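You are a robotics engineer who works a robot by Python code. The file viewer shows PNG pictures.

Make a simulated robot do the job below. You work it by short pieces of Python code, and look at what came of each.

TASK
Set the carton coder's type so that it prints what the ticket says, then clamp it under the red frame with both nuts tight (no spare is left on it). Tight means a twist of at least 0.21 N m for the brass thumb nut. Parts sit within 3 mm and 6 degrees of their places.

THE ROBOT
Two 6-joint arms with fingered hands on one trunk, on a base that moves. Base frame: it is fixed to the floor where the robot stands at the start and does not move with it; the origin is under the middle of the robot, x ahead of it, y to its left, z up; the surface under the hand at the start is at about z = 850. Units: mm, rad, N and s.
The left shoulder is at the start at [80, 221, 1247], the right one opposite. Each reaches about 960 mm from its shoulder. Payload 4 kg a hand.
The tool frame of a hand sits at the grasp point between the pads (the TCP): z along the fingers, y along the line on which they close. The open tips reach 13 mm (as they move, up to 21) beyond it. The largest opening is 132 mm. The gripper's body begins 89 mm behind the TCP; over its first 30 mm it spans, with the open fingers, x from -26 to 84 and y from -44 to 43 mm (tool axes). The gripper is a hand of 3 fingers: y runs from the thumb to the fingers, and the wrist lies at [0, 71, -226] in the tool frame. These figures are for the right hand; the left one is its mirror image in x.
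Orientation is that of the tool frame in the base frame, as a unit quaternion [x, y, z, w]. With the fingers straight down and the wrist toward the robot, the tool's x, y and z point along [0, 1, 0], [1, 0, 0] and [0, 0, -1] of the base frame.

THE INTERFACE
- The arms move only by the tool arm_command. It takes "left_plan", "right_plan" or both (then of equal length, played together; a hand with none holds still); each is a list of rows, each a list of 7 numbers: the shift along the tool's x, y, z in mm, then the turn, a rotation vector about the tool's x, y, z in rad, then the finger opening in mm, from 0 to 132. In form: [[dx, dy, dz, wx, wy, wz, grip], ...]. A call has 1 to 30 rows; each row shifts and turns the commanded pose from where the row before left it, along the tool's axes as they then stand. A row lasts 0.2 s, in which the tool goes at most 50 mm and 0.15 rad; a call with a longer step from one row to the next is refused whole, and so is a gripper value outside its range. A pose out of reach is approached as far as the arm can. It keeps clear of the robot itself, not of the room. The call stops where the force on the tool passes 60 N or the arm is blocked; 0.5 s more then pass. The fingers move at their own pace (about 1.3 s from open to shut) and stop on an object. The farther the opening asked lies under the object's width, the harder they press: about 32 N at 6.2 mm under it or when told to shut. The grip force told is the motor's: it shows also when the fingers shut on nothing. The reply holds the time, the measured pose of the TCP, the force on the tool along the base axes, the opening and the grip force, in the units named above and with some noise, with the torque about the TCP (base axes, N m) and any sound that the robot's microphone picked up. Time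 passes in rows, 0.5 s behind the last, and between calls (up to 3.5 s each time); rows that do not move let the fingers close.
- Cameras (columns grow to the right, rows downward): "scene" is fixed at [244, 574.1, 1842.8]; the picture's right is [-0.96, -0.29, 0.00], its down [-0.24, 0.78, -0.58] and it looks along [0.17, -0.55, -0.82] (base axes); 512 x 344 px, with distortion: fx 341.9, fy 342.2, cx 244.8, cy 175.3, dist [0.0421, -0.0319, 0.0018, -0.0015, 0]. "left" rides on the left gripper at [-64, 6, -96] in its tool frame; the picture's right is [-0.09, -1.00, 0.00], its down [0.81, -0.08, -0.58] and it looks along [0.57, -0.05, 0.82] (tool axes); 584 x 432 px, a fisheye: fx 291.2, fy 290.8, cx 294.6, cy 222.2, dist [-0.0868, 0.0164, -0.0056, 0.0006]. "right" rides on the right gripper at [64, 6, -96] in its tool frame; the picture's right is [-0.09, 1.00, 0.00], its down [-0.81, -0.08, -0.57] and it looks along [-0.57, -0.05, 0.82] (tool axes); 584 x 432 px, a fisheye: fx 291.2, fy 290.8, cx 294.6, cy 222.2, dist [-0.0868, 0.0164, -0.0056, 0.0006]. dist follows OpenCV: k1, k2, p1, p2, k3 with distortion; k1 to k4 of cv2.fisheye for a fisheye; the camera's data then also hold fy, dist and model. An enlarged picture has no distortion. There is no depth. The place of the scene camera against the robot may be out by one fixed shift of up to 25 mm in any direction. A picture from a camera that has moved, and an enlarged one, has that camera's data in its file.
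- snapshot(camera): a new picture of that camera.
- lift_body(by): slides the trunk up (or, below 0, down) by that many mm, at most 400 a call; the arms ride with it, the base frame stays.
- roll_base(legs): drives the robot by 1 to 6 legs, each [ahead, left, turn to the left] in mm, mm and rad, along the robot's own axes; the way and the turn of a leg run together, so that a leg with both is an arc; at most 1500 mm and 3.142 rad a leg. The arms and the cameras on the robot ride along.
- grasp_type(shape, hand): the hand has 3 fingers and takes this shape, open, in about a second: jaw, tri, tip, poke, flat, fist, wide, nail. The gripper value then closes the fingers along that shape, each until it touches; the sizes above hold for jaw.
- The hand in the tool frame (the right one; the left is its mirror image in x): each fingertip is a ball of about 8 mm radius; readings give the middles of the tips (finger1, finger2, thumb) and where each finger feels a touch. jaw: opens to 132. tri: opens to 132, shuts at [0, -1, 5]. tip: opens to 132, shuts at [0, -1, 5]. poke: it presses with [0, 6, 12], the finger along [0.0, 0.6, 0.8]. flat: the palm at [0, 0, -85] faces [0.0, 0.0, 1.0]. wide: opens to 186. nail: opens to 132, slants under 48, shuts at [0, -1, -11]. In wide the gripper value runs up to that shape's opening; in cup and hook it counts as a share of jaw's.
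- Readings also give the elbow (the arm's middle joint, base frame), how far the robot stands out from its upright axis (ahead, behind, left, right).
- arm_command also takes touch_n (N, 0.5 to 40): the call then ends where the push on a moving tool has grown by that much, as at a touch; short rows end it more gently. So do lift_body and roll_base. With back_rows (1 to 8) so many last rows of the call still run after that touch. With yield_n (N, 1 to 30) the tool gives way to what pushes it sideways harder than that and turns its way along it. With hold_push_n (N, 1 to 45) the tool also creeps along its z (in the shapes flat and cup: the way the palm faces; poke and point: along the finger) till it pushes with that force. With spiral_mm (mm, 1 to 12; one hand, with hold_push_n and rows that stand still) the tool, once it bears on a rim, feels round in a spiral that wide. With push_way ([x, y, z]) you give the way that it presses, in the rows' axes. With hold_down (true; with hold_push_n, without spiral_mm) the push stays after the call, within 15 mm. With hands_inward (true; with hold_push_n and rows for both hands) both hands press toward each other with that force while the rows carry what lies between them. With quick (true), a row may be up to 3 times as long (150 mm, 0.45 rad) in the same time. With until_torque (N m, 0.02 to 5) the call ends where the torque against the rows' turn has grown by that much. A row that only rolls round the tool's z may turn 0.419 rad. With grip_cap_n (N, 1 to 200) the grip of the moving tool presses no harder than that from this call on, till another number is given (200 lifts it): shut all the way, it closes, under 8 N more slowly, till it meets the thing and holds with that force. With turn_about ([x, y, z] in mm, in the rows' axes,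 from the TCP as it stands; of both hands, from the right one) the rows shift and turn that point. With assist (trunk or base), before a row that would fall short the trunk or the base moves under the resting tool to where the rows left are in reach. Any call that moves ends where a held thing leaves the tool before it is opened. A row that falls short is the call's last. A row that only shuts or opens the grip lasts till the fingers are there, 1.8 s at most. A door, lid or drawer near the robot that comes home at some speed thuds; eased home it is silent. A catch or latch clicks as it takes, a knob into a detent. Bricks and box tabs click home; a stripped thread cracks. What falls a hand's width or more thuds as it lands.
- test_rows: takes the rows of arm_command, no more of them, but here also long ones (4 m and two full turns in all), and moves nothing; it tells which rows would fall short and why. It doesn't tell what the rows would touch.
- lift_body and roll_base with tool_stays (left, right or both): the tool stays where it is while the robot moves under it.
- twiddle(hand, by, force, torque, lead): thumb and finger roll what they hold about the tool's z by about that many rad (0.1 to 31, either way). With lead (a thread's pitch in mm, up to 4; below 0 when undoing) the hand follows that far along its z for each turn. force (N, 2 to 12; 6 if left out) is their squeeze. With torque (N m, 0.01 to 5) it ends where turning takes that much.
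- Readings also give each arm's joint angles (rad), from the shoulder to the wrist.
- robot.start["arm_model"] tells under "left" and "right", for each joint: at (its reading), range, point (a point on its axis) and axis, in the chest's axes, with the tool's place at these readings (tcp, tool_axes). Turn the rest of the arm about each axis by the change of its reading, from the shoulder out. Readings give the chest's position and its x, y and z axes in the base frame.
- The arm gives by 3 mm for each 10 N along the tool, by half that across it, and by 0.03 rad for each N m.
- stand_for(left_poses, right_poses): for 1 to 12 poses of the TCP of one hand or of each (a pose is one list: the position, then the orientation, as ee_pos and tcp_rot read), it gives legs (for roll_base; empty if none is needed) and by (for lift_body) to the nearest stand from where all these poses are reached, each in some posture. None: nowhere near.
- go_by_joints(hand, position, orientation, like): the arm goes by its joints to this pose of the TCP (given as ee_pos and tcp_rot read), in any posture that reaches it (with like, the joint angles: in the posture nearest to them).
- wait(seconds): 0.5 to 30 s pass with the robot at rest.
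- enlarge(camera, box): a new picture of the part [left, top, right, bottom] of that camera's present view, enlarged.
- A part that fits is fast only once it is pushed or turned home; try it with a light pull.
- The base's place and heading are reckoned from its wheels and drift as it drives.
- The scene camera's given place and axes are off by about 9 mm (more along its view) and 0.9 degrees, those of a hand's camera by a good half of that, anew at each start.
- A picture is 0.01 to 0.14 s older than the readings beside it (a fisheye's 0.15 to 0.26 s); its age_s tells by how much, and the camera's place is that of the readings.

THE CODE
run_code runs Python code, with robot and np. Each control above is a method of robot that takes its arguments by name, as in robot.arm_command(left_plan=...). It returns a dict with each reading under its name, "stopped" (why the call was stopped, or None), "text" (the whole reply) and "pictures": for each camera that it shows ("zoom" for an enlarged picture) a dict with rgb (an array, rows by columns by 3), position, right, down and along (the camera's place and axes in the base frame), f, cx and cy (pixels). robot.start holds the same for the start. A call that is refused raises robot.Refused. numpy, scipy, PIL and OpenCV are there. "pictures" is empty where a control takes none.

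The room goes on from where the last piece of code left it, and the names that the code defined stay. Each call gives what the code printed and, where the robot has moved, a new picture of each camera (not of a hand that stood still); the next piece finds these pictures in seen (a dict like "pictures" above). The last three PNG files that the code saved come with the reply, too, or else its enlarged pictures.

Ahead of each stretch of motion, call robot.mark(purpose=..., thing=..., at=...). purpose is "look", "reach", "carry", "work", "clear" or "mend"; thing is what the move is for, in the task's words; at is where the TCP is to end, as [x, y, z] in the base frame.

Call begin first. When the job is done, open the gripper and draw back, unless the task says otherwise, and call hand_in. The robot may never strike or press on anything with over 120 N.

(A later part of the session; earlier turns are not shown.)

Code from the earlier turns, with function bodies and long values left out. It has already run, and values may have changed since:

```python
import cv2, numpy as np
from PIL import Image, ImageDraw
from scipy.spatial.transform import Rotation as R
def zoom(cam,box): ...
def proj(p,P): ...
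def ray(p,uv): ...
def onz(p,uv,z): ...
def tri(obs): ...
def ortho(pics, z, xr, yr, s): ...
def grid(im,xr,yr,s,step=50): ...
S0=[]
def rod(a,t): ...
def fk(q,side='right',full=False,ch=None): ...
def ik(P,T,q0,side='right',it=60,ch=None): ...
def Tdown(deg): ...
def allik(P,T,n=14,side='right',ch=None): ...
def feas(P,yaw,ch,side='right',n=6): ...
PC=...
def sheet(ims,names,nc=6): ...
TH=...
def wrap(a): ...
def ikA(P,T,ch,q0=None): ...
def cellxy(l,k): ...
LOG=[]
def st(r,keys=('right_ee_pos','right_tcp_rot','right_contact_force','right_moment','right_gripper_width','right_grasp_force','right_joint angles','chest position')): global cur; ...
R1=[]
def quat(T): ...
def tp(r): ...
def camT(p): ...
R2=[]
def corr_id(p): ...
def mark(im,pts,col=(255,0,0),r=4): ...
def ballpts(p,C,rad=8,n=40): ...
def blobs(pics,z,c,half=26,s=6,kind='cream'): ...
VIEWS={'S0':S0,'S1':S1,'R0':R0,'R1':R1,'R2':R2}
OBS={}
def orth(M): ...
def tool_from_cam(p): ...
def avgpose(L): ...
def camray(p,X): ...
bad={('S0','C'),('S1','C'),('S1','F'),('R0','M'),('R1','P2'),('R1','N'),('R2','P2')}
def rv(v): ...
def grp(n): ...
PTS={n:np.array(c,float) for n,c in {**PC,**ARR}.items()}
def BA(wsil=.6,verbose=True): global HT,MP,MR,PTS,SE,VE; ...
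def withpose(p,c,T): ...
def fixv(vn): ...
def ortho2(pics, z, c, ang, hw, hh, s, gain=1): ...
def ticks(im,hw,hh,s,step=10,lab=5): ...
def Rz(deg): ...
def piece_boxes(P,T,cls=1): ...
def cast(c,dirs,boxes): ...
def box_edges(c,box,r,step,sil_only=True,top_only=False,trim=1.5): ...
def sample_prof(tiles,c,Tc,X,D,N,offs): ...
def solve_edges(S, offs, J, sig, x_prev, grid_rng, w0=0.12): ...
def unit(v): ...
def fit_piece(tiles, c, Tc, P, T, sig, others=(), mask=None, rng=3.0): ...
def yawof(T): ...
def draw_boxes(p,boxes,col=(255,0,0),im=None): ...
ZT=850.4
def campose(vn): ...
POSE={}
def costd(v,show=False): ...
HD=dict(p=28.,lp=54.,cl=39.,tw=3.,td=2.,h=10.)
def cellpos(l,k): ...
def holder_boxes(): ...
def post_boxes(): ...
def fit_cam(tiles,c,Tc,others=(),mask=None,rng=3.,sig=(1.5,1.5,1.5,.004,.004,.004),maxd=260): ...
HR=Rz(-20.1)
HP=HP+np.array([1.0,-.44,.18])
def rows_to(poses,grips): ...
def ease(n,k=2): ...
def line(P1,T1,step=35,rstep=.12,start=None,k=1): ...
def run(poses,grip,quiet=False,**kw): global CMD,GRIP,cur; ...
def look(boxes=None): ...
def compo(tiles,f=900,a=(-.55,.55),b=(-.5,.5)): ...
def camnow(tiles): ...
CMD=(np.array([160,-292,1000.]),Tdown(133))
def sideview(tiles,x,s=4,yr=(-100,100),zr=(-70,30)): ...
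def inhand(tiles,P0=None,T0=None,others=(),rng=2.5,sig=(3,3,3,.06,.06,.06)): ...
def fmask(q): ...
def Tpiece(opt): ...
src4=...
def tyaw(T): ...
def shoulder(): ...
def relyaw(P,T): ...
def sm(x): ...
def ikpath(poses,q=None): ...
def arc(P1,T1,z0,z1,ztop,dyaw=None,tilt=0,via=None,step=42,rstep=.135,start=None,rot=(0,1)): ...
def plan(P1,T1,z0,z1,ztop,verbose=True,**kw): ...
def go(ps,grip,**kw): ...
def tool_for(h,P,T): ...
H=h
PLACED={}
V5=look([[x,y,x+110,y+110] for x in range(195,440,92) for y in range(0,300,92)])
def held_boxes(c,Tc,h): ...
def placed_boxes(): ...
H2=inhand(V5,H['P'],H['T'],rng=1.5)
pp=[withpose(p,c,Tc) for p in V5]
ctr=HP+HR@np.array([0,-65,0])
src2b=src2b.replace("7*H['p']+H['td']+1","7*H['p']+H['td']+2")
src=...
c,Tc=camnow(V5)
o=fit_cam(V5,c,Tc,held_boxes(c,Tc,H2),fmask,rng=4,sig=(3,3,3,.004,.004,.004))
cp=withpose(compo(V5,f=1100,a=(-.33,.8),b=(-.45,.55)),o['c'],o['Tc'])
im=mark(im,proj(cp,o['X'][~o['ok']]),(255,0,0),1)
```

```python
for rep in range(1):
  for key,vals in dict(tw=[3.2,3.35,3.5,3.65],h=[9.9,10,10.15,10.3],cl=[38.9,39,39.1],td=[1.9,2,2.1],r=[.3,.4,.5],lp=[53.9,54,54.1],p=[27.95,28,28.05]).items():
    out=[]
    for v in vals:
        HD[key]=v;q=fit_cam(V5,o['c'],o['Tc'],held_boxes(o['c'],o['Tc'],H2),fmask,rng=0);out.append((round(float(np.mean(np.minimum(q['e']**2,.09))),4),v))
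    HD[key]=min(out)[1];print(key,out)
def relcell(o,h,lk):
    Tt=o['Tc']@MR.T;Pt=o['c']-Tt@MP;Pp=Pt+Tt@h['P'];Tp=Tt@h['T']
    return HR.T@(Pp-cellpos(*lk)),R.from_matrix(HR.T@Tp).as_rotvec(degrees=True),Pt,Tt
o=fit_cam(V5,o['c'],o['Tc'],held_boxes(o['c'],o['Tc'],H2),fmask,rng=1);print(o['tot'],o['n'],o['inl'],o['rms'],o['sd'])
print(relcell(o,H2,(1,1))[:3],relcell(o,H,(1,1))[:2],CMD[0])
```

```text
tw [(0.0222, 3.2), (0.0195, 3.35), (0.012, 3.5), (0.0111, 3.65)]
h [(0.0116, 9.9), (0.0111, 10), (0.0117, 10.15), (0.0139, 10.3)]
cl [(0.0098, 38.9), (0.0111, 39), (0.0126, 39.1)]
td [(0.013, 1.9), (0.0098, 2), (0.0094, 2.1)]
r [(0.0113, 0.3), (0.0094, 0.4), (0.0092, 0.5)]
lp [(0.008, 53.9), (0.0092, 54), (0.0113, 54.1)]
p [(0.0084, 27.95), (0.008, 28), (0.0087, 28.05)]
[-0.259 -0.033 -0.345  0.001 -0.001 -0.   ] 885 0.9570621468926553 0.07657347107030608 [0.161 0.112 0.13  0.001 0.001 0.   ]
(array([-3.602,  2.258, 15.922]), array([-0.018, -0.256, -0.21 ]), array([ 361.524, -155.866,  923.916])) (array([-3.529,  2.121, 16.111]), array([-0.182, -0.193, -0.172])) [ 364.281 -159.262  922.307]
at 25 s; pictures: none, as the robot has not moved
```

```python
HD.update(p=28,lp=54,cl=39,tw=3.6,td=2.05,h=10,r=.45)
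src5='''
TILES=[[x,y,x+110,y+110] for x in(103,195,287,379) for y in(0,92,184,276)]
def measure(lk,h,bias=np.zeros(3),rng=3,refit=True,show=True,tiles=None,name='t.png'):
    V=look(TILES) if tiles is None else tiles
    Tt=CMD[1];Pt=CMD[0]+bias;c,Tc=Pt+Tt@MP,Tt@MR
    o=fit_cam(V,c,Tc,held_boxes(c,Tc,h)+placed_boxes(),fmask,rng=rng,sig=(2,2,2,.004,.004,.004))
    Tt=o['Tc']@MR.T;Pt=o['c']-Tt@MP
    if refit:
        oth=[(Tt.T@(C-Pt),Tt.T@T,Hh,k) for C,T,Hh,k in placed_boxes()+holder_boxes()]
        h=inhand(V,h['P'],h['T'],others=oth,rng=1.5,sig=refit if isinstance(refit,tuple) else (1,1,1,.02,.02,.02))
    d,w,Pt,Tt=relcell(o,h,lk)
    print('holder fit n',o['n'],'inl %.2f rms %.3f'%(o['inl'],o['rms']),'sd',o['sd'][:3],'| hand',h['P'],'n',h['n'],'inl %.2f'%h['inl'],'| REL',d,w,'bias',Pt-CMD[0])
    if show:
        cp=withpose(compo(V,f=640,a=(-.6,.75),b=(-.6,.5)),o['c'],o['Tc']);cp['rgb']=(255*(cp['rgb']/255.)**.75).astype(np.uint8)
        im=mark(cp['rgb'],proj(cp,o['X'][o['ok']]),(0,255,0),0);im=mark(im,proj(cp,o['X'][~o['ok']]),(255,0,0),0)
        if refit:
            ch=withpose(cp,MP,MR);im=mark(im,proj(ch,h['X'][h['ok']]),(0,0,255),0);im=mark(im,proj(ch,h['X'][~h['ok']]),(255,0,255),0)
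        Image.fromarray(im).save(name)
    return dict(o=o,h=h,d=d,w=w,Pt=Pt,Tt=Tt,bias=Pt-CMD[0],V=V)
def corrected(m,z,lk,trim=(0,0),rot=True):
    # commanded pose that puts the foot z mm over the cell floor
    Pw,Tw=tool_for(m['h'],cellpos(*lk)+HR@np.array([trim[0],trim[1],z]),HR)
    if not rot:return CMD[0]+HR@(np.array([trim[0],trim[1],z])-m['d']),CMD[1]
    return CMD[0]+(Pw-m['Pt']),orth(Tw@m['Tt'].T@CMD[1])
'''
exec(src5)
m=measure((1,1),H2,bias=np.array([-2.7,3.4,1.6]),tiles=V5,show=False)
P1,T1=corrected(m,12,(1,1));r=run(line(P1,T1,step=4),0)
m=measure((1,1),m['h'],bias=m['bias'])
```

```text
holder fit n 887 inl 0.97 rms 0.082 sd [0.156 0.112 0.127] | hand [-0.977 -1.789 37.479] n 189 inl 0.99 | REL [-3.549  2.182 16.17 ] [-0.109 -0.204 -0.183] bias [-2.587  3.315  1.86 ]
t 25.8 stop: None pos [ 367.7 -161.1  916.9] off [ 0.734  1.547 -1.239] rot [1.492 2.444 0.59 ] F [0.1, -0.3, 0.3] w 24.9 g 15.2 q [-0.691, -0.197, 0.0, 1.702, -0.614, -1.201, -1.962]
holder fit n 836 inl 0.97 rms 0.075 sd [0.159 0.109 0.137] | hand [-0.938 -1.792 37.464] n 189 inl 0.99 | REL [-0.893  0.645 10.569] [0.266 0.081 0.224] bias [-3.204  4.05   0.411]
at 26 s; pictures: scene, right, t.png
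```

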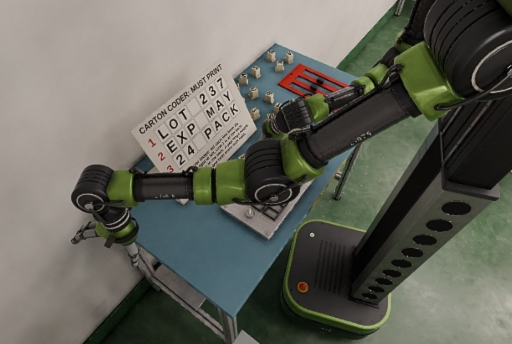

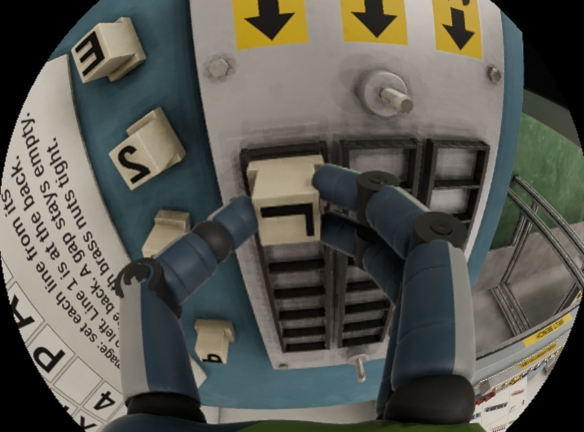

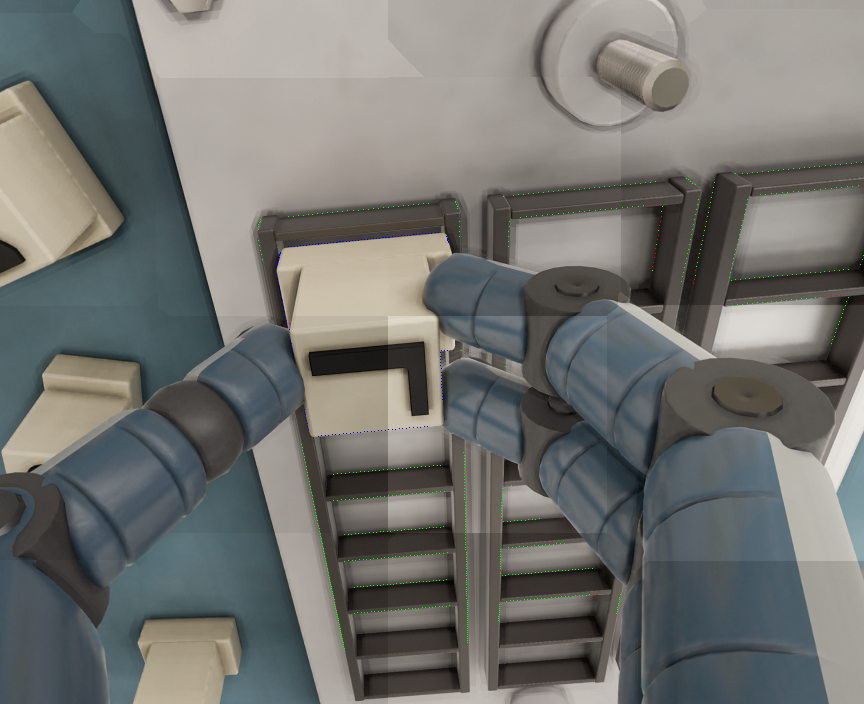

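```python
P1,T1=corrected(m,11,(1,1),rot=False);print(P1-CMD[0]);r=run([(P1,T1)],0)
m=measure((1,1),m['h'],bias=m['bias'],show=False);Image.fromarray(compo(m['V'],f=1200,a=(-.25,.2),b=(-.35,.1))['rgb']).save('t.png')
```

```text
[ 0.617 -0.912  0.431]
t 26.6 stop: None pos [ 367.1 -161.6  918.4] off [-0.482  1.959 -0.17 ] rot [-1.789  0.156  0.628] F [-1.1, -0.6, -0.2] w 24.9 g 14.9 q [-0.688, -0.195, 0.0, 1.703, -0.616, -1.201, -1.963]
holder fit n 834 inl 0.96 rms 0.078 sd [0.159 0.11  0.138] | hand [-0.983 -1.823 37.562] n 189 inl 0.99 | REL [0.451 0.082 9.792] [0.062 0.019 0.14 ] bias [-2.792  4.038 -0.696]
at 27 s; pictures: scene, t.png
```

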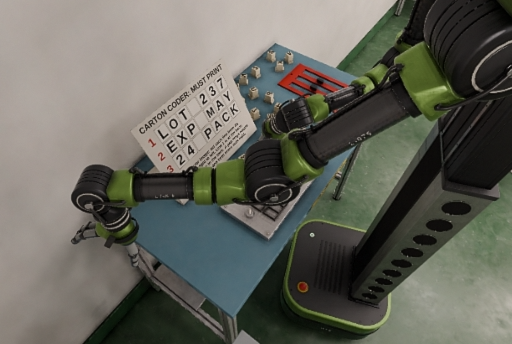

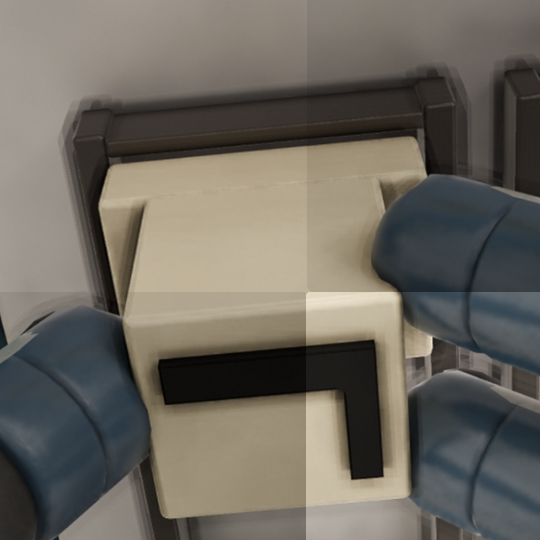

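```python
P1=CMD[0]+HR@np.array([-.3,0,-12]);r=run(line(P1,CMD[1],step=3,k=0),0,touch_n=4);print(r['text'][-300:])
m=measure((1,1),m['h'],bias=np.array([-2.8,3,0]),rng=4)
```

```text
t 28.0 stop: None pos [ 366.9 -161.8  906.8] off [-0.401  1.656  0.23 ] rot [-1.789  0.156  0.628] F [-1.5, 0.1, 2.4] w 24.8 g 14.7 q [-0.689, -0.19, 0.0, 1.665, -0.623, -1.176, -1.943]
llow a turn about the tool's z of: [1.396, -0.698]
trunk travel left (down, up): [-834.0, 6.0]
robot x, y, heading: [-9.7, -114.4, -0.004]
stands out: [770.0, 290.0, 466.0, 320.0]
chest position: [-4.8, -108.9, 1582.4]
chest axes: [[1.0, -0.0011, -0.002], [0.001, 1.0, -0.0008], [0.002, 0.0008, 1.0]]
holder fit n 893 inl 0.96 rms 0.074 sd [0.148 0.093 0.117] | hand [-0.991 -1.574 37.582] n 92 inl 0.98 | REL [0.308 0.048 0.437] [-0.055  0.317  0.152] bias [-2.378  3.845  1.963]
at 28 s; pictures: scene, right, t.png
```

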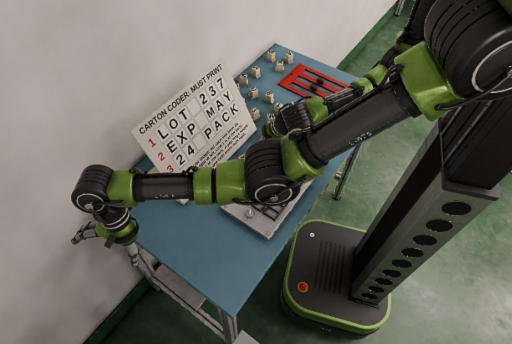

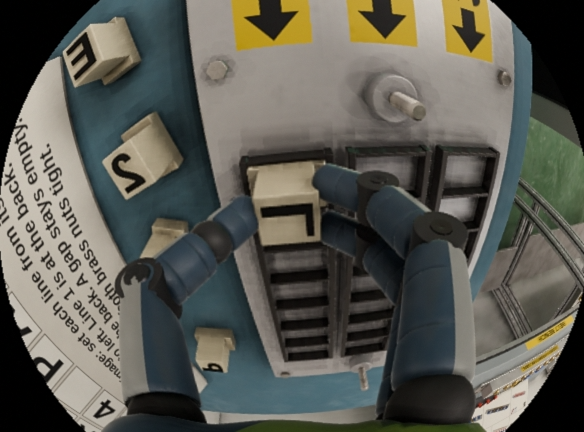

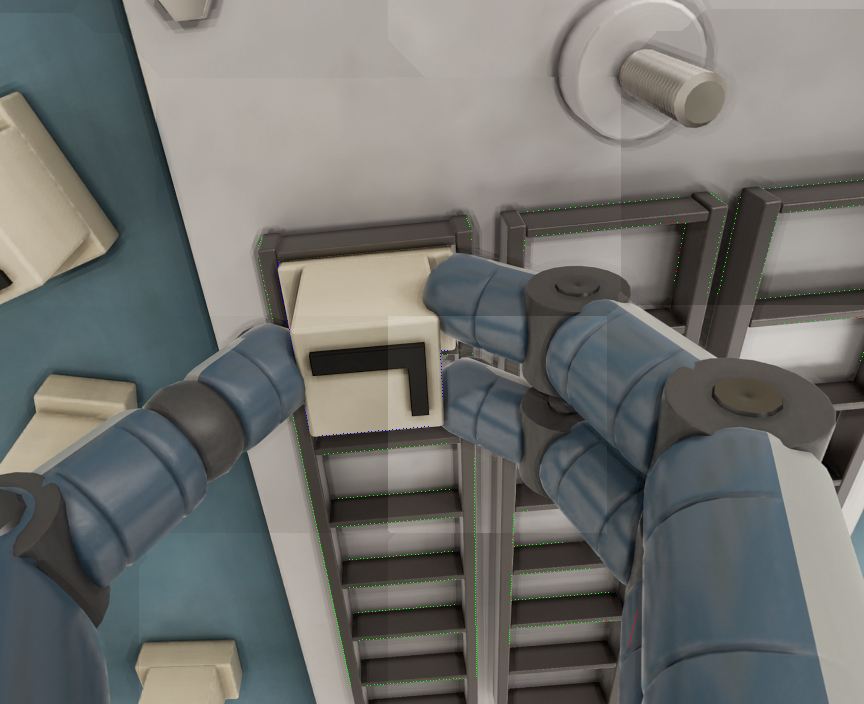

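```python
PLACED['L']=(cellpos(1,1),HR)
c,Tc=campose('R2');o=fit_cam(R2,c,Tc,rng=3,maxd=2000,sig=(2,2,2,1e-5,1e-5,.005));print('R2',o['tot'],o['n'],o['inl'],o['rms'])
c,Tc=campose('S0');o=fit_cam(S0,c,Tc,rng=3,maxd=3000,sig=(2,2,.01,1e-5,1e-5,1e-5));print('S0',o['tot'],o['n'],o['inl'],o['rms'])
VIEWS['V5']=V5
EST={}
for n in PC:
    if n=='L':continue
    out=[]
    for vn in('R2','R1','R0','S0','S1'):
        if (vn,n) not in OBS or (vn,n) in bad or (vn=='S1' and n not in('A2','K','R')):continue
        c,Tc=campose(vn);P0=POSE[n]['P'] if n in POSE else np.r_[PTS[n],ZT];T0=POSE[n]['T'] if n in POSE else Rz(TH[n])
        oth=[b for k in PC if k!=n and np.linalg.norm(PTS[k]-PTS[n])<100 for b in piece_boxes(np.r_[PTS[k],ZT],Rz(TH[k]))]
        o=fit_piece(VIEWS[vn],c,Tc,P0,T0,[5,5,1e-3,1e-4,1e-4,.15],others=oth,rng=4.5)
        if o is None:continue
        o=fit_piece(VIEWS[vn],c,Tc,o['P'],o['T'],[5,5,1e-3,1e-4,1e-4,.15],others=oth,rng=2)
        out.append((vn,round(o['P'][0],1),round(o['P'][1],1),round(yawof(o['T']),1),round(o['inl'],2)))
    EST[n]=out;print(n,[(a,float(b),float(c_),d,e) for a,b,c_,d,e in out])
Image.fromarray(np.zeros((8,8,3),np.uint8)).save('t.png')
```

```text
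R2 [ 0.399  0.152 -0.341  0.     0.    -0.   ] 2287 0.7787494534324443 0.12792855111612264
S0 [ 0.374 -0.247 -0.003  0.    -0.    -0.   ] 2820 0.7191489361702128 0.12363314891231257
P1 [('S0', 512.0, -27.3, 155.4, 0.95)]
3a [('R0', 467.1, -143.9, -123.6, 0.97), ('S0', 466.9, -144.0, -124.0, 0.98)]
2a [('R2', 433.2, -210.9, -92.7, 1.0), ('R1', 432.9, -211.4, -92.7, 0.8), ('R0', 432.9, -211.1, -92.2, 0.91), ('S0', 432.8, -211.2, -92.3, 0.92)]
E [('R2', 422.3, -283.2, -95.0, 1.0), ('R1', 422.0, -283.6, -95.1, 0.86), ('R0', 422.1, -283.3, -94.7, 0.95), ('S0', 422.1, -283.6, -95.2, 0.96)]
7 [('R1', 490.5, -381.6, 52.5, 0.73), ('R0', 490.7, -381.1, 52.4, 0.95), ('S0', 490.5, -381.5, 52.7, 0.79)]
M [('R1', 422.0, -369.1, 117.1, 0.66), ('S0', 422.3, -369.1, 117.3, 0.8)]
T [('R2', 408.4, -435.7, 77.7, 1.0), ('R1', 408.2, -436.1, 77.7, 0.79), ('S0', 408.3, -436.2, 77.4, 0.95)]
P2 [('S0', 458.8, -489.2, -12.0, 0.92)]
U [('R1', 527.9, -498.9, -129.2, 0.84), ('S0', 527.9, -498.8, -129.1, 0.97)]
O [('R2', 338.6, -432.8, -51.5, 0.95), ('S0', 338.6, -433.1, -51.1, 0.94)]
F [('R2', 295.6, -334.0, 151.1, 0.96), ('R1', 295.2, -334.4, 151.1, 0.67), ('S0', 295.4, -334.4, 151.3, 0.98)]
X [('R2', 250.0, -433.4, 23.7, 1.0), ('S0', 249.8, -433.9, 24.1, 0.97)]
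Y [('R2', 226.3, -318.6, -50.9, 1.0), ('R1', 226.0, -319.1, -51.1, 0.74), ('S0', 226.1, -318.9, -50.8, 1.0)]
5 [('R2', 150.2, -380.7, -110.5, 1.0), ('S0', 150.0, -381.2, -110.4, 0.97)]
2b [('R0', 97.9, -544.6, -32.6, 1.0), ('S0', 97.9, -544.8, -32.7, 0.98)]
N [('S0', 591.8, -569.0, 11.6, 0.82)]
3b [('S0', 555.1, -632.2, 152.7, 0.96)]
K [('R0', 461.3, -697.9, 13.5, 0.8), ('S0', 461.2, -697.6, 15.2, 0.88), ('S1', 461.3, -697.8, 15.1, 0.91)]
C [('R2', 604.4, -499.5, -65.9, 0.79), ('R1', 604.0, -500.1, -66.4, 0.73)]
R [('R0', 516.9, -760.3, -27.9, 0.88)]
A2 [('R0', 435.5, -771.8, 134.8, 0.99), ('S1', 435.7, -771.7, 134.7, 0.9)]
4 [('R0', 71.1, -651.3, 138.6, 1.0)]
A1 [('R2', 564.2, -429.1, 54.0, 0.83), ('R1', 563.7, -429.6, 54.2, 0.7)]
at 28 s; pictures: t.png
```

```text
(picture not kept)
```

```python
for n,out in EST.items():
    w=np.array([o[4]**4 for o in out]);A=np.array([o[1:4] for o in out],float);v=(A*w[:,None]).sum(0)/w.sum()
    POSE[n]=dict(P=np.array([v[0],v[1],ZT]),T=Rz(v[2]))
ps=withpose(robot.start['pictures']['scene'],*SE);pr=withpose(robot.start['pictures']['right'],*campose('R0'))
def zc(p,box,n=600):
    b=np.array(box);im=Image.fromarray(p['rgb']).crop(box).resize((n,int(n*(b[3]-b[1])/(b[2]-b[0]))),Image.BICUBIC);return im
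z1=dict(position=SE[0],right=SE[1][:,0],down=SE[1][:,1],along=SE[1][:,2],f=741.2,cx=363.1,cy=270.5)
BL=onz(z1,(232,336),ZT);BR=onz(z1,(389,171),ZT);print('bottom',BL,BR)
# the top corners stand straight behind the bottom corners (in the plane square to the bottom edge)
e=unit(BR-BL)
for uv,B in(((116,176),BL),((317,16),BR)):
    d=ray(z1,uv);t=((B-z1['position'])@e)/(d@e);print('top',z1['position']+t*d)
print('back foot',onz(z1,(142,274),ZT))
V1=fixv('R1');c1=V1[0]['position']
def from897(xy,z):
    X=np.r_[xy,897.];d=camT(V1[0])@(orth(camT(R1[0])).T@(X-R1[0]['position']));return c1+d*(z-c1[2])/d[2]
print('R1 bottom right',from897((451,-329),ZT),'back right',from897((620,-393),ZT),'table back edge',from897((693,-368),ZT),from897((610,-593),ZT),'nut2',from897((625,-445),862))
```

```text
bottom [606.798  74.656 850.4  ] [ 465.306 -322.9    850.4  ]
top [ 749.302   23.937 1113.188]
top [ 602.836 -371.848 1113.721]
back foot [791.193   7.182 850.4  ]
R1 bottom right [ 466.172 -318.631  850.4  ] back right [ 646.532 -385.066  850.4  ] table back edge [ 723.913 -357.764  850.4  ] [ 637.854 -597.903  850.4  ] nut2 [ 646.696 -439.623  862.   ]
at 28 s; pictures: none, as the robot has not moved
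```

```python
src6='''
def hand_spheres(g):
    S=[];k=np.clip((g-25)/19,0,1.5)
    def cap(a,b,r1,r2,n=6):
        for u in np.linspace(0,1,n):S.append([*(np.array(a)*(1-u)+np.array(b)*u),r1*(1-u)+r2*u])
    for x in(12.5,-12.5):
        t=np.array([x,g/2+6+2*min(k,1),4.8]);j=t+[0,17,-14-4*k];m=np.array([x,max(52+2*k,t[1]+8),-44-2*k]);cap(t,j,8,8.5);cap(j,m,9,10.5);cap(m,[x,30,-100],11,12)
    t=np.array([0,-(g/2+8),3.5]);j=t+[0,-15+4*k,-19-3*k];m=np.array([0,min(-55-3*k,t[1]-8),-43-3*k]);cap(t,j,8,9);cap(j,m,9.5,11);cap(m,[0,-30,-100],11,13)
    for x in(-5,30,63):
        for y in(-22,22):
            for z in(-108,-135):S.append([x,y,z,24])
    cap([0,15,-150],[0,71,-226],48,55,4)
    return np.array(S)
def dist_box(X,b):
    C,T,Hh,_=b;q=np.abs((X-C)@T)-Hh;return np.linalg.norm(np.maximum(q,0),axis=1)+np.minimum(q.max(1),0)
eL=unit(np.array([606.8-466,74.7+320,0]));eU=np.array([603-466,-372+320,263.]);LU=np.linalg.norm(eU);eU=unit(eU-eL*(eU@eL))
TICK=(np.array([466,-320,850.4])+eL*210+eU*LU/2,np.stack([eL,eU,np.cross(eL,eU)],1),np.array([211,LU/2,2]),0)
eB=np.array([647-603,-385+372,-263.]);LB=np.linalg.norm(eB);eB=unit(eB-eL*(eB@eL))
TICK2=(np.array([603,-372,1113.])+eL*210+eB*LB/2,np.stack([eL,eB,np.cross(eL,eB)],1),np.array([211,LB/2,2]),0)
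WALL=(np.array([724,-358,1200.])+np.array([.941,-.338,0])*505,Rz(-19.8),np.array([500,3000,2000.]),0)
NUTS={'n1':np.array([123,-438.]),'n2':np.array([643,-440.])}
def obstacles(skip=None):
    O={'ticket':[TICK,TICK2],'wall':[WALL],'posts':post_boxes()}
    for n,o in POSE.items():
        if n==skip:continue
        O[n]=piece_boxes(*PLACED[n]) if n in PLACED else piece_boxes(o['P'],o['T'])
    return O
def clearance(poses,grips,skip=None,held=None,top=3):
    O=obstacles(skip);res={}
    g=[grips]*len(poses) if np.isscalar(grips) else grips;X=[];Rr=[]
    for (P,T),gg in zip(poses,g):
        S=hand_spheres(gg)
        if held is not None:S=np.vstack([S,[[*(held['P']+held['T']@np.array([a,b,z])),0] for a in(-19,0,19) for b in(-12.5,12.5) for z in(0,12)]])
        X.append(P+S[:,:3]@T.T);Rr.append(S[:,3])
    X=np.vstack(X);Rr=np.concatenate(Rr)
    for n,bs in O.items():res[n]=min(float((dist_box(X,b)-Rr).min()) for b in bs)
    return [(n,round(v,1)) for n,v in sorted(res.items(),key=lambda a:a[1])[:top]]
def grasp_pose(n,opt,xo=None,zg=38.5):
    o=POSE[n];T=Tdown(yawof(o['T'])+180*opt)
    if xo is None:xo=1.2 if opt else -1.2
    return o['P']-T@np.array([xo,-1.,zg]),T
'''
exec(src6)
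CH=np.array(cur['chest position'])
ORDER=[('O',(1,2)),('T',(1,3)),('2a',(1,5)),('3a',(1,6)),('3b',(1,6)),('7',(1,7)),('E',(2,1)),('X',(2,2)),('P2',(2,3)),('M',(2,5)),('A2',(2,6)),('A1',(3,5)),('Y',(2,7)),('2b',(3,1)),('4',(3,2)),('P1',(3,4)),('C',(3,6)),('K',(3,7))]
for n,lk in ORDER:
    s=n+' '
    for opt in(1,0):
        P,T=grasp_pose(n,opt);mg=[ikA(P+[0,0,z],T,CH)[1] for z in(0,50)];mp=[ikA(cellpos(*lk)+[0,0,38+z],Tdown(-20.1+180*opt),CH)[1] for z in(0,50)]
        s+=f"| opt{opt} pick {np.round(mg,2)} place {np.round(mp,2)} {clearance([(P,T)],40,skip=n,top=2)} "
    print(s)
```

```text
O | opt1 pick [0.78 0.65] place [0.81 0.69] [('T', 26.8), ('F', 34.2)] | opt0 pick [-0.04 -0.18] place [ 0.07 -0.06] [('T', 13.3), ('F', 43.1)] 
T | opt1 pick [0.38 0.26] place [0.79 0.67] [('M', 9.0), ('P2', 27.6)] | opt0 pick [0.49 0.37] place [ 0.11 -0.03] [('M', 6.9), ('7', 36.6)] 
2a | opt1 pick [0.26 0.13] place [0.76 0.65] [('3a', 9.6), ('E', 16.8)] | opt0 pick [0.67 0.56] place [0.19 0.05] [('E', 8.2), ('3a', 22.4)] 
3a | opt1 pick [ 0.12 -0.06] place [0.76 0.64] [('2a', 17.3), ('ticket', 39.5)] | opt0 pick [0.73 0.64] place [0.24 0.09] [('2a', 6.5), ('ticket', 37.3)] 
3b | opt1 pick [-9 -9] place [0.76 0.64] [('wall', -55.3), ('N', 43.5)] | opt0 pick [0.03 0.  ] place [0.24 0.09] [('wall', 4.2), ('N', 44.0)] 
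7 | opt1 pick [0.81 0.69] place [0.77 0.65] [('ticket', -8.6), ('M', 22.5)] | opt0 pick [0.23 0.09] place [0.29 0.14] [('ticket', -12.4), ('M', 34.8)] 
E | opt1 pick [0.31 0.19] place [0.74 0.63] [('2a', 8.6), ('M', 24.6)] | opt0 pick [0.57 0.45] place [ 0.08 -0.05] [('M', 15.3), ('2a', 16.6)] 
X | opt1 pick [0.65 0.57] place [0.71 0.6 ] [('O', 31.7), ('5', 53.6)] | opt0 pick [ 0.09 -0.04] place [ 0.11 -0.02] [('O', 17.9), ('F', 45.2)] 
P2 | opt1 pick [0.18 0.14] place [0.69 0.58] [('T', 8.7), ('U', 11.2)] | opt0 pick [ 0.03 -0.15] place [0.14 0.01] [('U', 7.1), ('T', 22.5)] 
M | opt1 pick [0.14 0.01] place [0.68 0.56] [('T', 7.2), ('7', 18.2)] | opt0 pick [0.81 0.7 ] place [0.21 0.08] [('E', 20.3), ('T', 21.1)] 
A2 | opt1 pick [-9 -9] place [0.68 0.56] [('wall', 16.6), ('R', 30.4)] | opt0 pick [0.05 0.02] place [0.25 0.12] [('K', 33.0), ('R', 43.3)] 
A1 | opt1 pick [0.63 0.69] place [0.58 0.47] [('U', 12.3), ('ticket', 22.5)] | opt0 pick [0.19 0.25] place [0.25 0.13] [('ticket', -53.4), ('U', 19.9)] 
Y | opt1 pick [0.54 0.49] place [0.68 0.56] [('F', 21.9), ('X', 58.3)] | opt0 pick [ 0.1  -0.02] place [0.29 0.16] [('F', 8.1), ('X', 48.3)] 
2b | opt1 pick [0.11 0.11] place [0.62 0.51] [('4', 82.9), ('5', 126.9)] | opt0 pick [ 0.06 -0.07] place [0.15 0.03] [('4', 70.6), ('5', 116.0)] 
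4 | opt1 pick [ 0.07 -0.06] place [0.6  0.49] [('2b', 79.0), ('5', 204.7)] | opt0 pick [0.1 0.1] place [0.17 0.05] [('2b', 65.4), ('5', 229.3)] 
P1 | opt1 pick [-9.    0.21] place [0.58 0.47] [('ticket', 21.3), ('posts', 80.2)] | opt0 pick [0.5  0.74] place [0.22 0.1 ] [('ticket', 26.9), ('posts', 79.7)] 
C | opt1 pick [0.38 0.66] place [0.59 0.47] [('ticket', 11.0), ('A1', 11.7)] | opt0 pick [-9 -9] place [0.29 0.16] [('wall', -36.0), ('N', 7.4)] 
K | opt1 pick [0.49 0.74] place [0.6  0.48] [('A2', 27.6), ('R', 49.3)] | opt0 pick [-9.    0.17] place [0.32 0.2 ] [('wall', 23.4), ('R', 36.8)]
at 28 s; pictures: none, as the robot has not moved
```

```python
src7='''
PB=np.array([-1.5,1.,.5])
def to_piece(n,opt,rel=35,release=None,ztop=965,zpre=22,xo=None,zg=38.5,gp=None,**kw):
    P,T=grasp_pose(n,opt,xo,zg) if gp is None else gp
    if release:
        robot.mark(purpose='clear',thing='type '+release,at=(CMD[0]+[0,0,25]).tolist())
    ps,mg=plan(P+[0,0,zpre]-PB,T,928,918,ztop,**kw)
    g=[rel if i<2 else 42 for i in range(len(ps))]
    cl=clearance(ps[2:],g[2:]);print('clear',cl)
    t=robot.test_rows(right_plan=rows_to(ps[:30],g[:30]))['text'].split('\\n')[0];print(t)
    if mg<0 or cl[0][1]<2 or 'every row' not in t:print('NOT RUN');return None
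    if release:run([CMD],rel,quiet=True)
    robot.mark(purpose='reach',thing='type '+n[0],at=P.tolist())
    return go(ps,g)
def see_piece(n,show=True):
    V=look([[x,y,x+110,y+110] for x in(190,280) for y in(95,185)])
    Pt,Tt=CMD[0]+PB,CMD[1];c,Tc=Pt+Tt@MP,Tt@MR
    o=fit_piece(V,c,Tc,POSE[n]['P'],POSE[n]['T'],[4,4,3,2e-3,2e-3,.06],mask=fmask,rng=4)
    print(n,'seen',o['P']-POSE[n]['P'],'dyaw %.1f'%wrap(yawof(o['T'])-yawof(POSE[n]['T'])),'n',o['n'],'inl %.2f rms %.3f'%(o['inl'],o['rms']))
    if show:
        cp=withpose(compo(V,f=1100,a=(-.3,.25),b=(-.4,.15)),c,Tc)
        im=mark(cp['rgb'],proj(cp,o['X'][o['ok']]),(0,255,0),0);im=mark(im,proj(cp,o['X'][~o['ok']]),(255,0,0),1)
        face=ortho2([withpose(p,c,Tc) for p in V],o['P'][2]+40.9,o['P'],yawof(o['T']),15,15,im.shape[0]/30+1e-3)[:im.shape[0],::-1]
        Image.fromarray(np.hstack([im,face])).resize((800,400)).save('p.png')
    o['V']=V;o['cam']=(c,Tc);return o
def take(n,opt,o,xo=None,zg=38.5,cap=12,gp=None):
    P,T=grasp_pose(n,opt,xo,zg) if gp is None else gp
    Z=Rz(wrap(yawof(o['T'])-yawof(POSE[n]['T'])));P=o['P']+Z@(P-POSE[n]['P']);T=Z@T
    r=run(line(P-PB,T,step=12),40,quiet=True)
    if r['stopped']:return None
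    r=run([CMD],0,grip_cap_n=cap);print(r['right_fingertips'],r.get('right_touch'))
    V=look([[x,y,x+110,y+110] for x in(190,280) for y in(95,185)])
    h=inhand(V,T.T@(o['P']-P),T.T@o['T'],rng=3)
    print('in hand',h['P'],R.from_matrix(h['T']@(T.T@o['T']).T).as_rotvec(degrees=True),'n',h['n'],'inl %.2f rms %.3f'%(h['inl'],h['rms']))
    return h
'''
exec(src7)
r=to_piece('O',1,release='L')
if r:o=see_piece('O')
```

```text
rows 10 dyaw -31 tilt 0 margin 0.61 at 5 max dq [0.151 0.056 0.    0.085 0.021 0.066 0.056] end [ 0.208 -0.381  0.     1.813 -0.533 -0.931 -2.242]
clear [('O', 13.0), ('T', 31.3), ('L', 33.0)]
every row is in reach
t 32.6 stop: None pos [ 341.  -432.4  910.4] off [0.589 0.016 0.   ] rot [-0.662  1.886 -0.887] F [-0.2, -0.2, -0.2] w 42.7 g 0.0 q [0.195, -0.384, 0.0, 1.822, -0.538, -0.941, -2.232]
O seen [-0.839 -2.664  0.28 ] dyaw 0.0 n 261 inl 0.99 rms 0.022
at 33 s; pictures: scene, right, p.png
```

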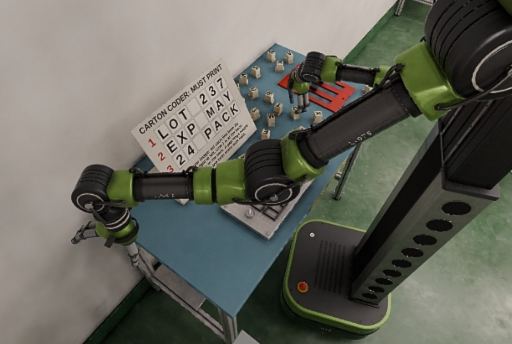

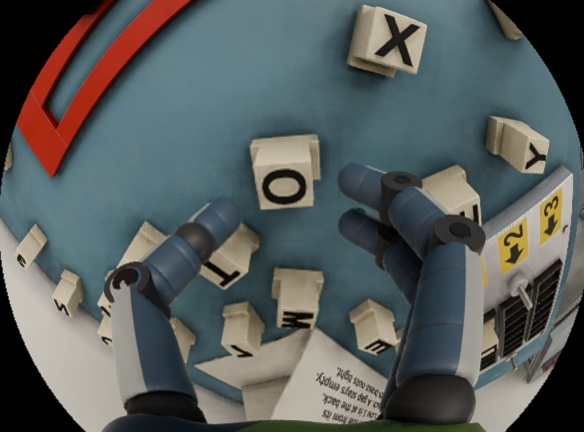

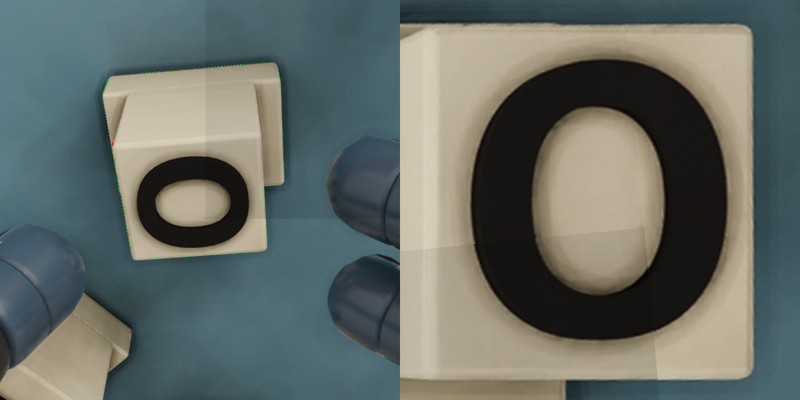

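```python
src4=src4.replace("vert=np.abs(np.diff(Ps[:,2]))","vert=np.abs(np.diff(Ps[:,2]));vert[-19:]*=slow").replace("rot=(0,1)):","rot=(0,1),slow=1):");exec(src4)
src8='''
CB={1:np.array([-2.7,3.8,.8]),0:np.array([-1.5,3.,.8])}
def to_cell(n,opt,lk,h,z=13.5,ztop=985,z0=922,side=.7,**kw):
    Pp,Tp=tool_for(h,cellpos(*lk)+HR@np.array([0,side,z]),HR)
    ps,mg=plan(Pp-CB[opt],Tp,z0,962,ztop,slow=1.8,**kw)
    cl=clearance([(p+CB[opt],t) for p,t in ps[1:]],25,skip=n,held=h);print('clear',cl)
    t=robot.test_rows(right_plan=rows_to(ps[:30],[0]*len(ps[:30])))['text'].split('\\n')[0];print(t)
    if mg<0 or cl[0][1]<0 or 'every row' not in t:print('NOT RUN');return None
    robot.mark(purpose='carry',thing='type '+n[0],at=(Pp-[0,0,z]).tolist())
    return go(ps,0)
'''
exec(src8)
h=take('O',1,o);PB=np.array([-1.3,3.3,.4])
if h and h['inl']>.8:
    r=to_cell('O',1,(1,2),h)
    if r:m=measure((1,2),h,bias=CB[1],refit=(.3,.3,.3,.005,.005,.005))
```

```text
t 35.1 stop: None pos [ 338.3 -434.1  888.7] off [-1.272  0.98   0.02 ] rot [-1.326  3.772 -1.675] F [0.0, 1.4, 0.0] w 25.2 g 11.7 q [0.211, -0.37, 0.0, 1.747, -0.555, -0.881, -2.208]
[[11.5, 17.8, 4.9], [-12.0, 19.3, 5.4], [-0.5, -19.8, 2.8]] [[11.0, 13.3, 4.8], [-12.3, 13.4, 5.4], [0.1, -13.2, 3.2]]
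in hand [ 0.925 -1.574 37.75 ] [ 1.228 -0.219 -0.579] n 200 inl 0.99 rms 0.029
rows 14 dyaw 31 tilt 0 margin 0.57 at 5 max dq [0.146 0.064 0.    0.08  0.024 0.07  0.059] end [-0.734 -0.129  0.     1.64  -0.631 -1.235 -1.92 ]
clear [('L', 2.3), ('T', 35.0), ('F', 42.8)]
every row is in reach
t 38.5 stop: None pos [ 377.3 -134.8  921.4] off [-0.301 -0.26   0.449] rot [ 0.543  1.064 -1.707] F [-0.2, -0.2, -0.9] w 25.0 g 12.1 q [-0.738, -0.129, 0.0, 1.646, -0.632, -1.241, -1.918]
holder fit n 1059 inl 0.94 rms 0.079 sd [0.111 0.107 0.114] | hand [ 0.782 -1.694 37.915] n 116 inl 0.99 | REL [ 1.358  1.256 13.829] [ 0.027 -0.177  0.14 ] bias [-1.423  3.79   1.296]
at 39 s; pictures: scene, right, t.png
```

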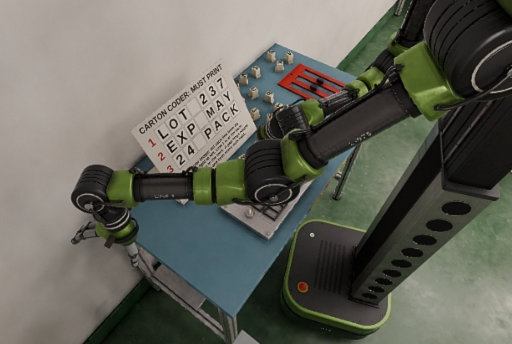

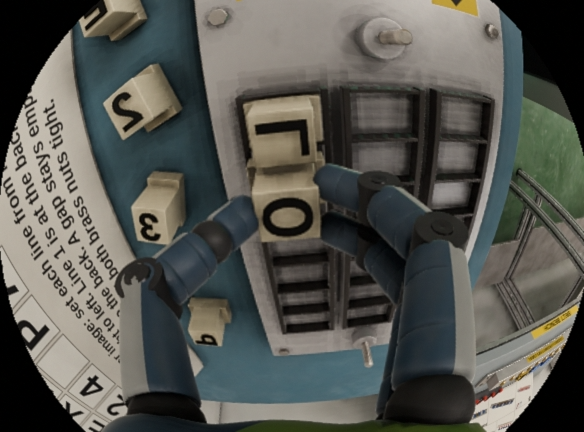

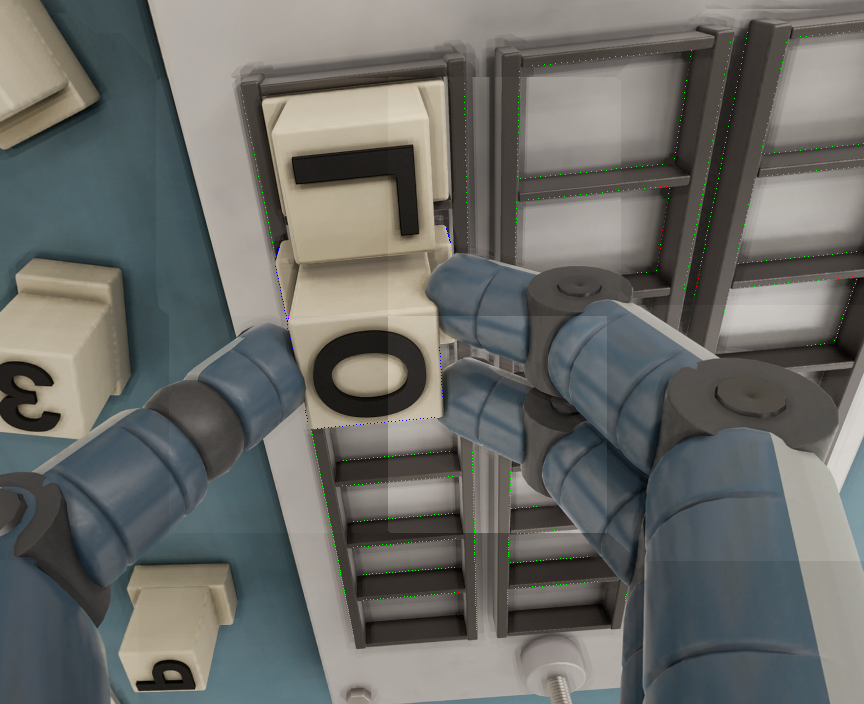

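```python
def insert(m,lk,touch=3.5,end=-1.5):
    P1,T1=corrected(m,min(12,m['d'][2]),lk,rot=np.abs(m['w']).max()>.5)
    dz=min(12,m['d'][2])-end
    ps=[(P1,T1),(P1-[0,0,.5],T1)]+[(P1-[0,0,z],T1) for z in np.linspace(2.5,dz,4)]
    r=run(ps,0,touch_n=touch);return r
r=insert(m,(1,2));m2=measure((1,2),m['h'],bias=m['bias'],refit=(.3,.3,.3,.01,.01,.01),rng=3.5)
```

```text
t 40.6 stop: stopped in row 6 (right hand): the force on the tool changed by as much as was asked; the commanded pose now lies on the row's line, as far along as the tool got pos [ 377.9 -134.2  908.4] off [2.006 1.053 2.778] rot [-2.24   1.572 -1.676] F [-0.5, -0.2, -0.6] w 25.0 g 12.6 q [-0.74, -0.124, 0.0, 1.604, -0.641, -1.213, -1.894]
holder fit n 1108 inl 0.94 rms 0.079 sd [0.103 0.081 0.097] | hand [ 0.633 -1.692 37.822] n 77 inl 0.99 | REL [ 0.258 -0.042 -0.269] [ 0.128 -0.107  0.069] bias [-3.241  2.459 -0.344]
at 41 s; pictures: scene, right, t.png
```

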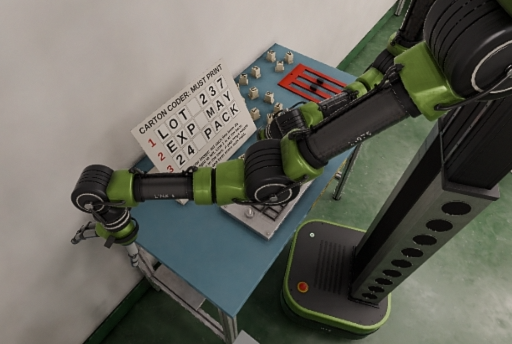

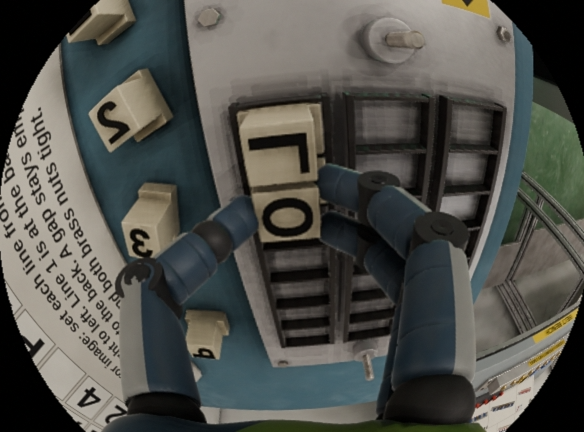

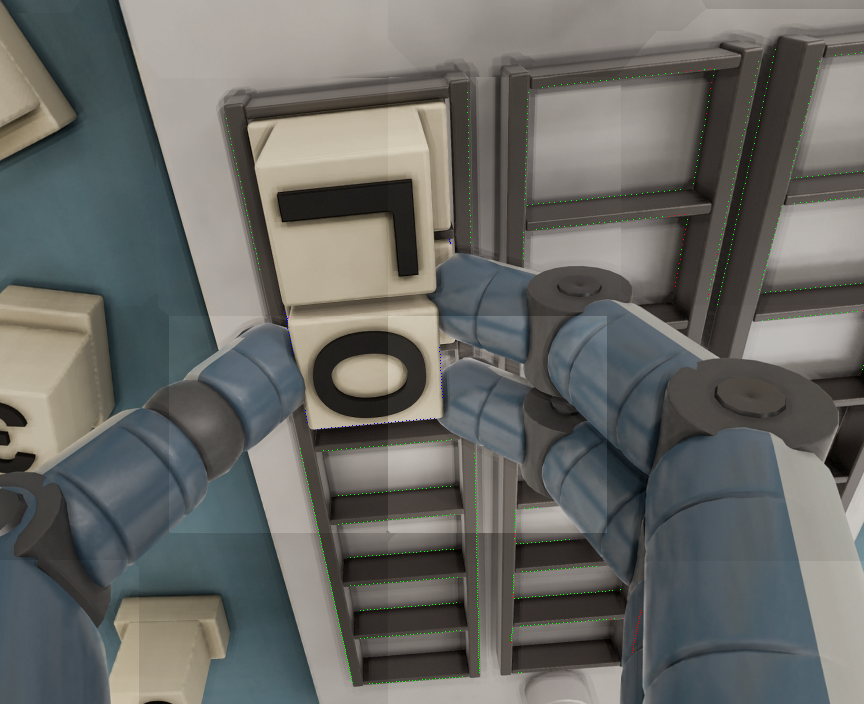

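```python
import re
print(CMD)
# the command stayed on the row's line
CMD=(CMD[0]-np.array([2.006,1.053,0]),orth(rv(-np.array([-2.24,1.572,-1.676])/1000)@CMD[1]))
def run(poses,grip,quiet=False,**kw):
    global CMD,cur,GRIP
    g=[grip]*len(poses) if np.isscalar(grip) else list(grip)
    r=robot.arm_command(right_plan=rows_to(poses,g),**kw);cur=r;LOG.append(r);GRIP=g[-1]
    P,T=tp(r)
    if r['stopped'] is None:CMD=(np.array(poses[-1][0]),orth(poses[-1][1]))
    else:
        mm=re.search(r'row (\d+)',r['stopped'])
        if mm and "on the row's line" in r['stopped']:
            k=int(mm.group(1))-1;A=CMD if k==0 else poses[k-1];B=poses[k];d=B[0]-A[0]
            u=(P-A[0])@d/max(d@d,1e-9) if np.linalg.norm(d)>.05 else 0.;uu=np.clip(u,0,1)
            CMD=(A[0]+d*u,orth(rv(uu*R.from_matrix(B[1]@A[1].T).as_rotvec())@A[1]))
        else:CMD=(P,T)
    if not quiet or r['stopped']:
        s=r['stopped'] and r['stopped'].replace("the force on the tool changed by as much as was asked; the commanded pose now lies on the row's line, as far along as the tool got",'touch')
        print('t',r['time_s'],'stop:',s,'pos',P,'off',P-poses[-1][0],'rot',np.round(R.from_matrix(T@poses[-1][1].T).as_rotvec()*1000),'F',r['right_contact_force'],'w',r['right_gripper_width'],'g',r['right_grasp_force'])
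    return r
PLACED['O']=(cellpos(1,2),HR);CB[1]=np.array([-1.8,3.7,.6])
r=to_piece('T',1,release='O')
if r:o=see_piece('T')
```

```text
(array([ 377.9, -134.2,  908.4]), array([[-0.355, -0.935, -0.023],
       [-0.935,  0.355,  0.001],
       [ 0.007,  0.022, -1.   ]]))
rows 37 dyaw -262 tilt 25 margin 0.07 at 26 max dq [0.053 0.017 0.    0.058 0.064 0.061 0.117] end [ 0.509 -0.02   0.     1.492  0.667 -1.682  1.283]
clear [('T', 12.2), ('O', 17.9), ('L', 18.0)]
every row is in reach
t 51.3 stop: None pos [ 408.1 -441.3  910.6] off [-0.141 -1.326  0.1  ] rot [ 2. -4. -2.] F [0.3, -0.4, -0.6] w 41.6 g 0.1
T seen [-1.215  1.181 -2.903] dyaw -0.4 n 259 inl 1.00 rms 0.061
at 51 s; pictures: scene, right, p.png
```

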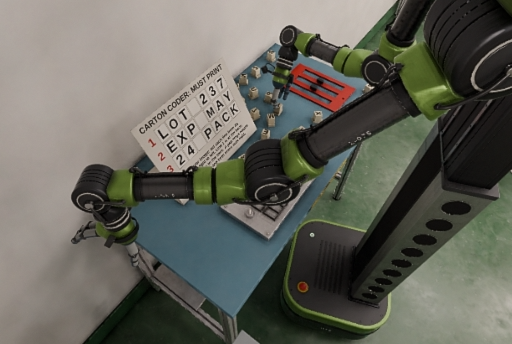

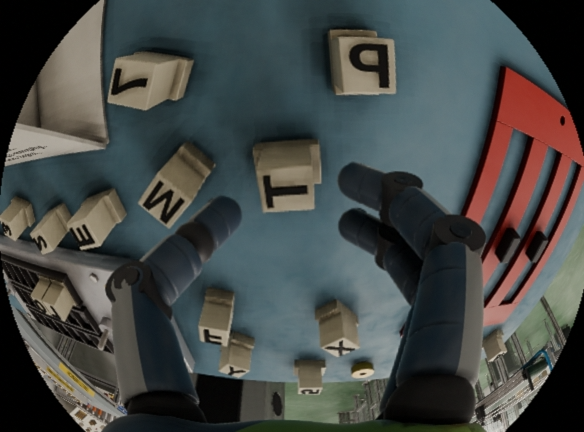

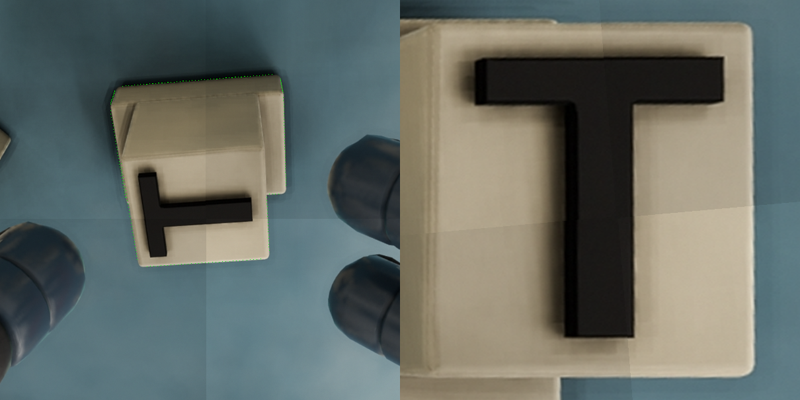

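```python
V=look([[x,y,x+110,y+110] for x in(90,180,270,320) for y in(5,95,150)])
c,Tc=o['cam']
for n in('T','P2','7','M'):
    q=fit_piece(V,c,Tc,POSE[n]['P']+[-1,1,-1.5],POSE[n]['T'],[4,4,3,2e-3,2e-3,.06],mask=fmask,rng=4)
    print(n,q['P']-POSE[n]['P'],wrap(yawof(q['T'])-yawof(POSE[n]['T'])),q['inl'],q['rms'],q['sd'][:3])
print(tool_from_cam(V[0])[0],tp(cur)[0],CMD[0],cur['chest position'])
CH=np.array(cur['chest position']);CA=np.array(cur['chest axes']).T;print(fk(np.array(cur['right_joint angles']))[0])
cp=withpose(compo(o['V'],f=2600,a=(-.17,.14),b=(-.3,.0)),c,Tc)
Image.fromarray(mark(cp['rgb'],proj(cp,o['X']),(0,255,0),0)).save('t.png')
```

```text
T [-1.184  1.196 -2.814] -0.4485719311183516 1.0 0.0645536306681108 [0.093 0.045 0.182]
P2 [-1.894  1.173 -2.934] -0.15418643524702702 1.0 0.02444997415881318 [0.045 0.062 0.218]
7 [-0.726  0.19  -2.864] -0.6515419763493355 0.9821428571428571 0.035112854791430594 [0.035 0.112 0.19 ]
M [-0.409  1.132 -3.028] -1.028565678145469 0.9407114624505929 0.06032497359106655 [0.07  0.124 0.189]
[ 408.745 -441.559  911.165] [ 408.1 -441.3  910.6] [ 408.241 -439.974  910.5  ] [-5.2, -110.4, 1582.3]
[ 406.351 -439.995  912.788]
at 51 s; pictures: t.png
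```

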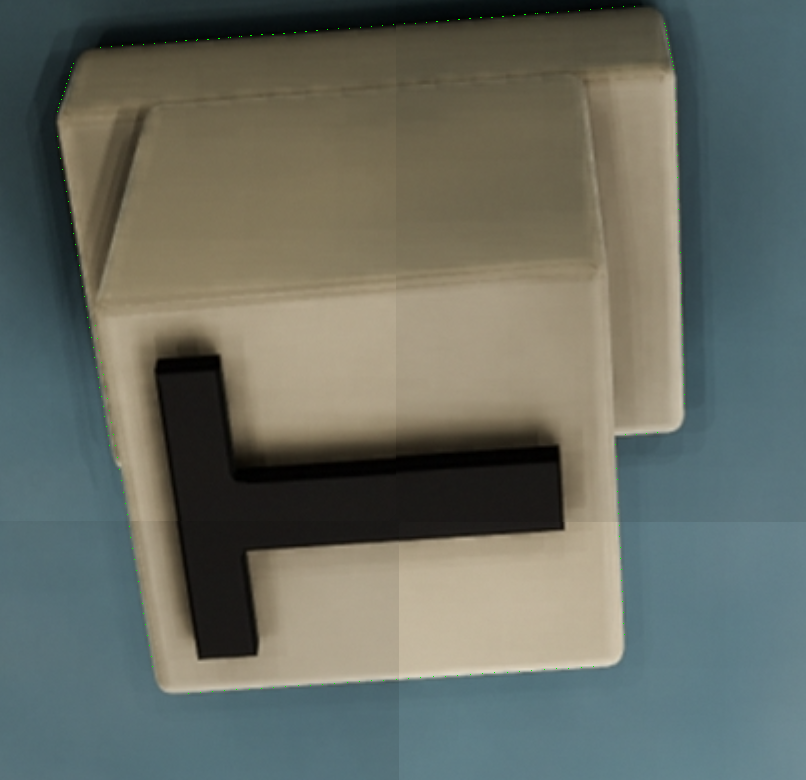

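```python
h=take('T',1,o)
if h and h['inl']>.8:
    r=to_cell('T',1,(1,3),h)
    if r:m=measure((1,3),h,bias=CB[1],refit=(.3,.3,.3,.005,.005,.005))
```

```text
t 53.9 stop: None pos [ 407.5 -439.7  885.7] off [ 0.479 -0.916  0.103] rot [ 2. -4.  5.] F [0.0, 1.1, -0.5] w 22.3 g 11.6
[[12.2, 20.6, 4.8], [-11.5, 19.9, 4.6], [-0.6, -19.7, 3.5]] [[12.2, 15.0, 5.5], [-11.2, 14.3, 4.8], [-0.7, -11.8, 3.9]]
in hand [ 0.507 -0.002 34.108] [ 1.349  0.06  -0.373] n 213 inl 1.00 rms 0.029
rows 40 dyaw 262 tilt 25 margin 0.03 at 11 max dq [0.054 0.018 0.    0.088 0.066 0.068 0.118] end [-0.767 -0.063  0.     1.565 -0.64  -1.239 -1.885]
clear [('O', -1.1), ('L', 24.7), ('M', 25.0)]
every row is in reach
NOT RUN
at 54 s; pictures: scene, right, 313_zoom.png, 314_zoom.png, 315_zoom.png
```

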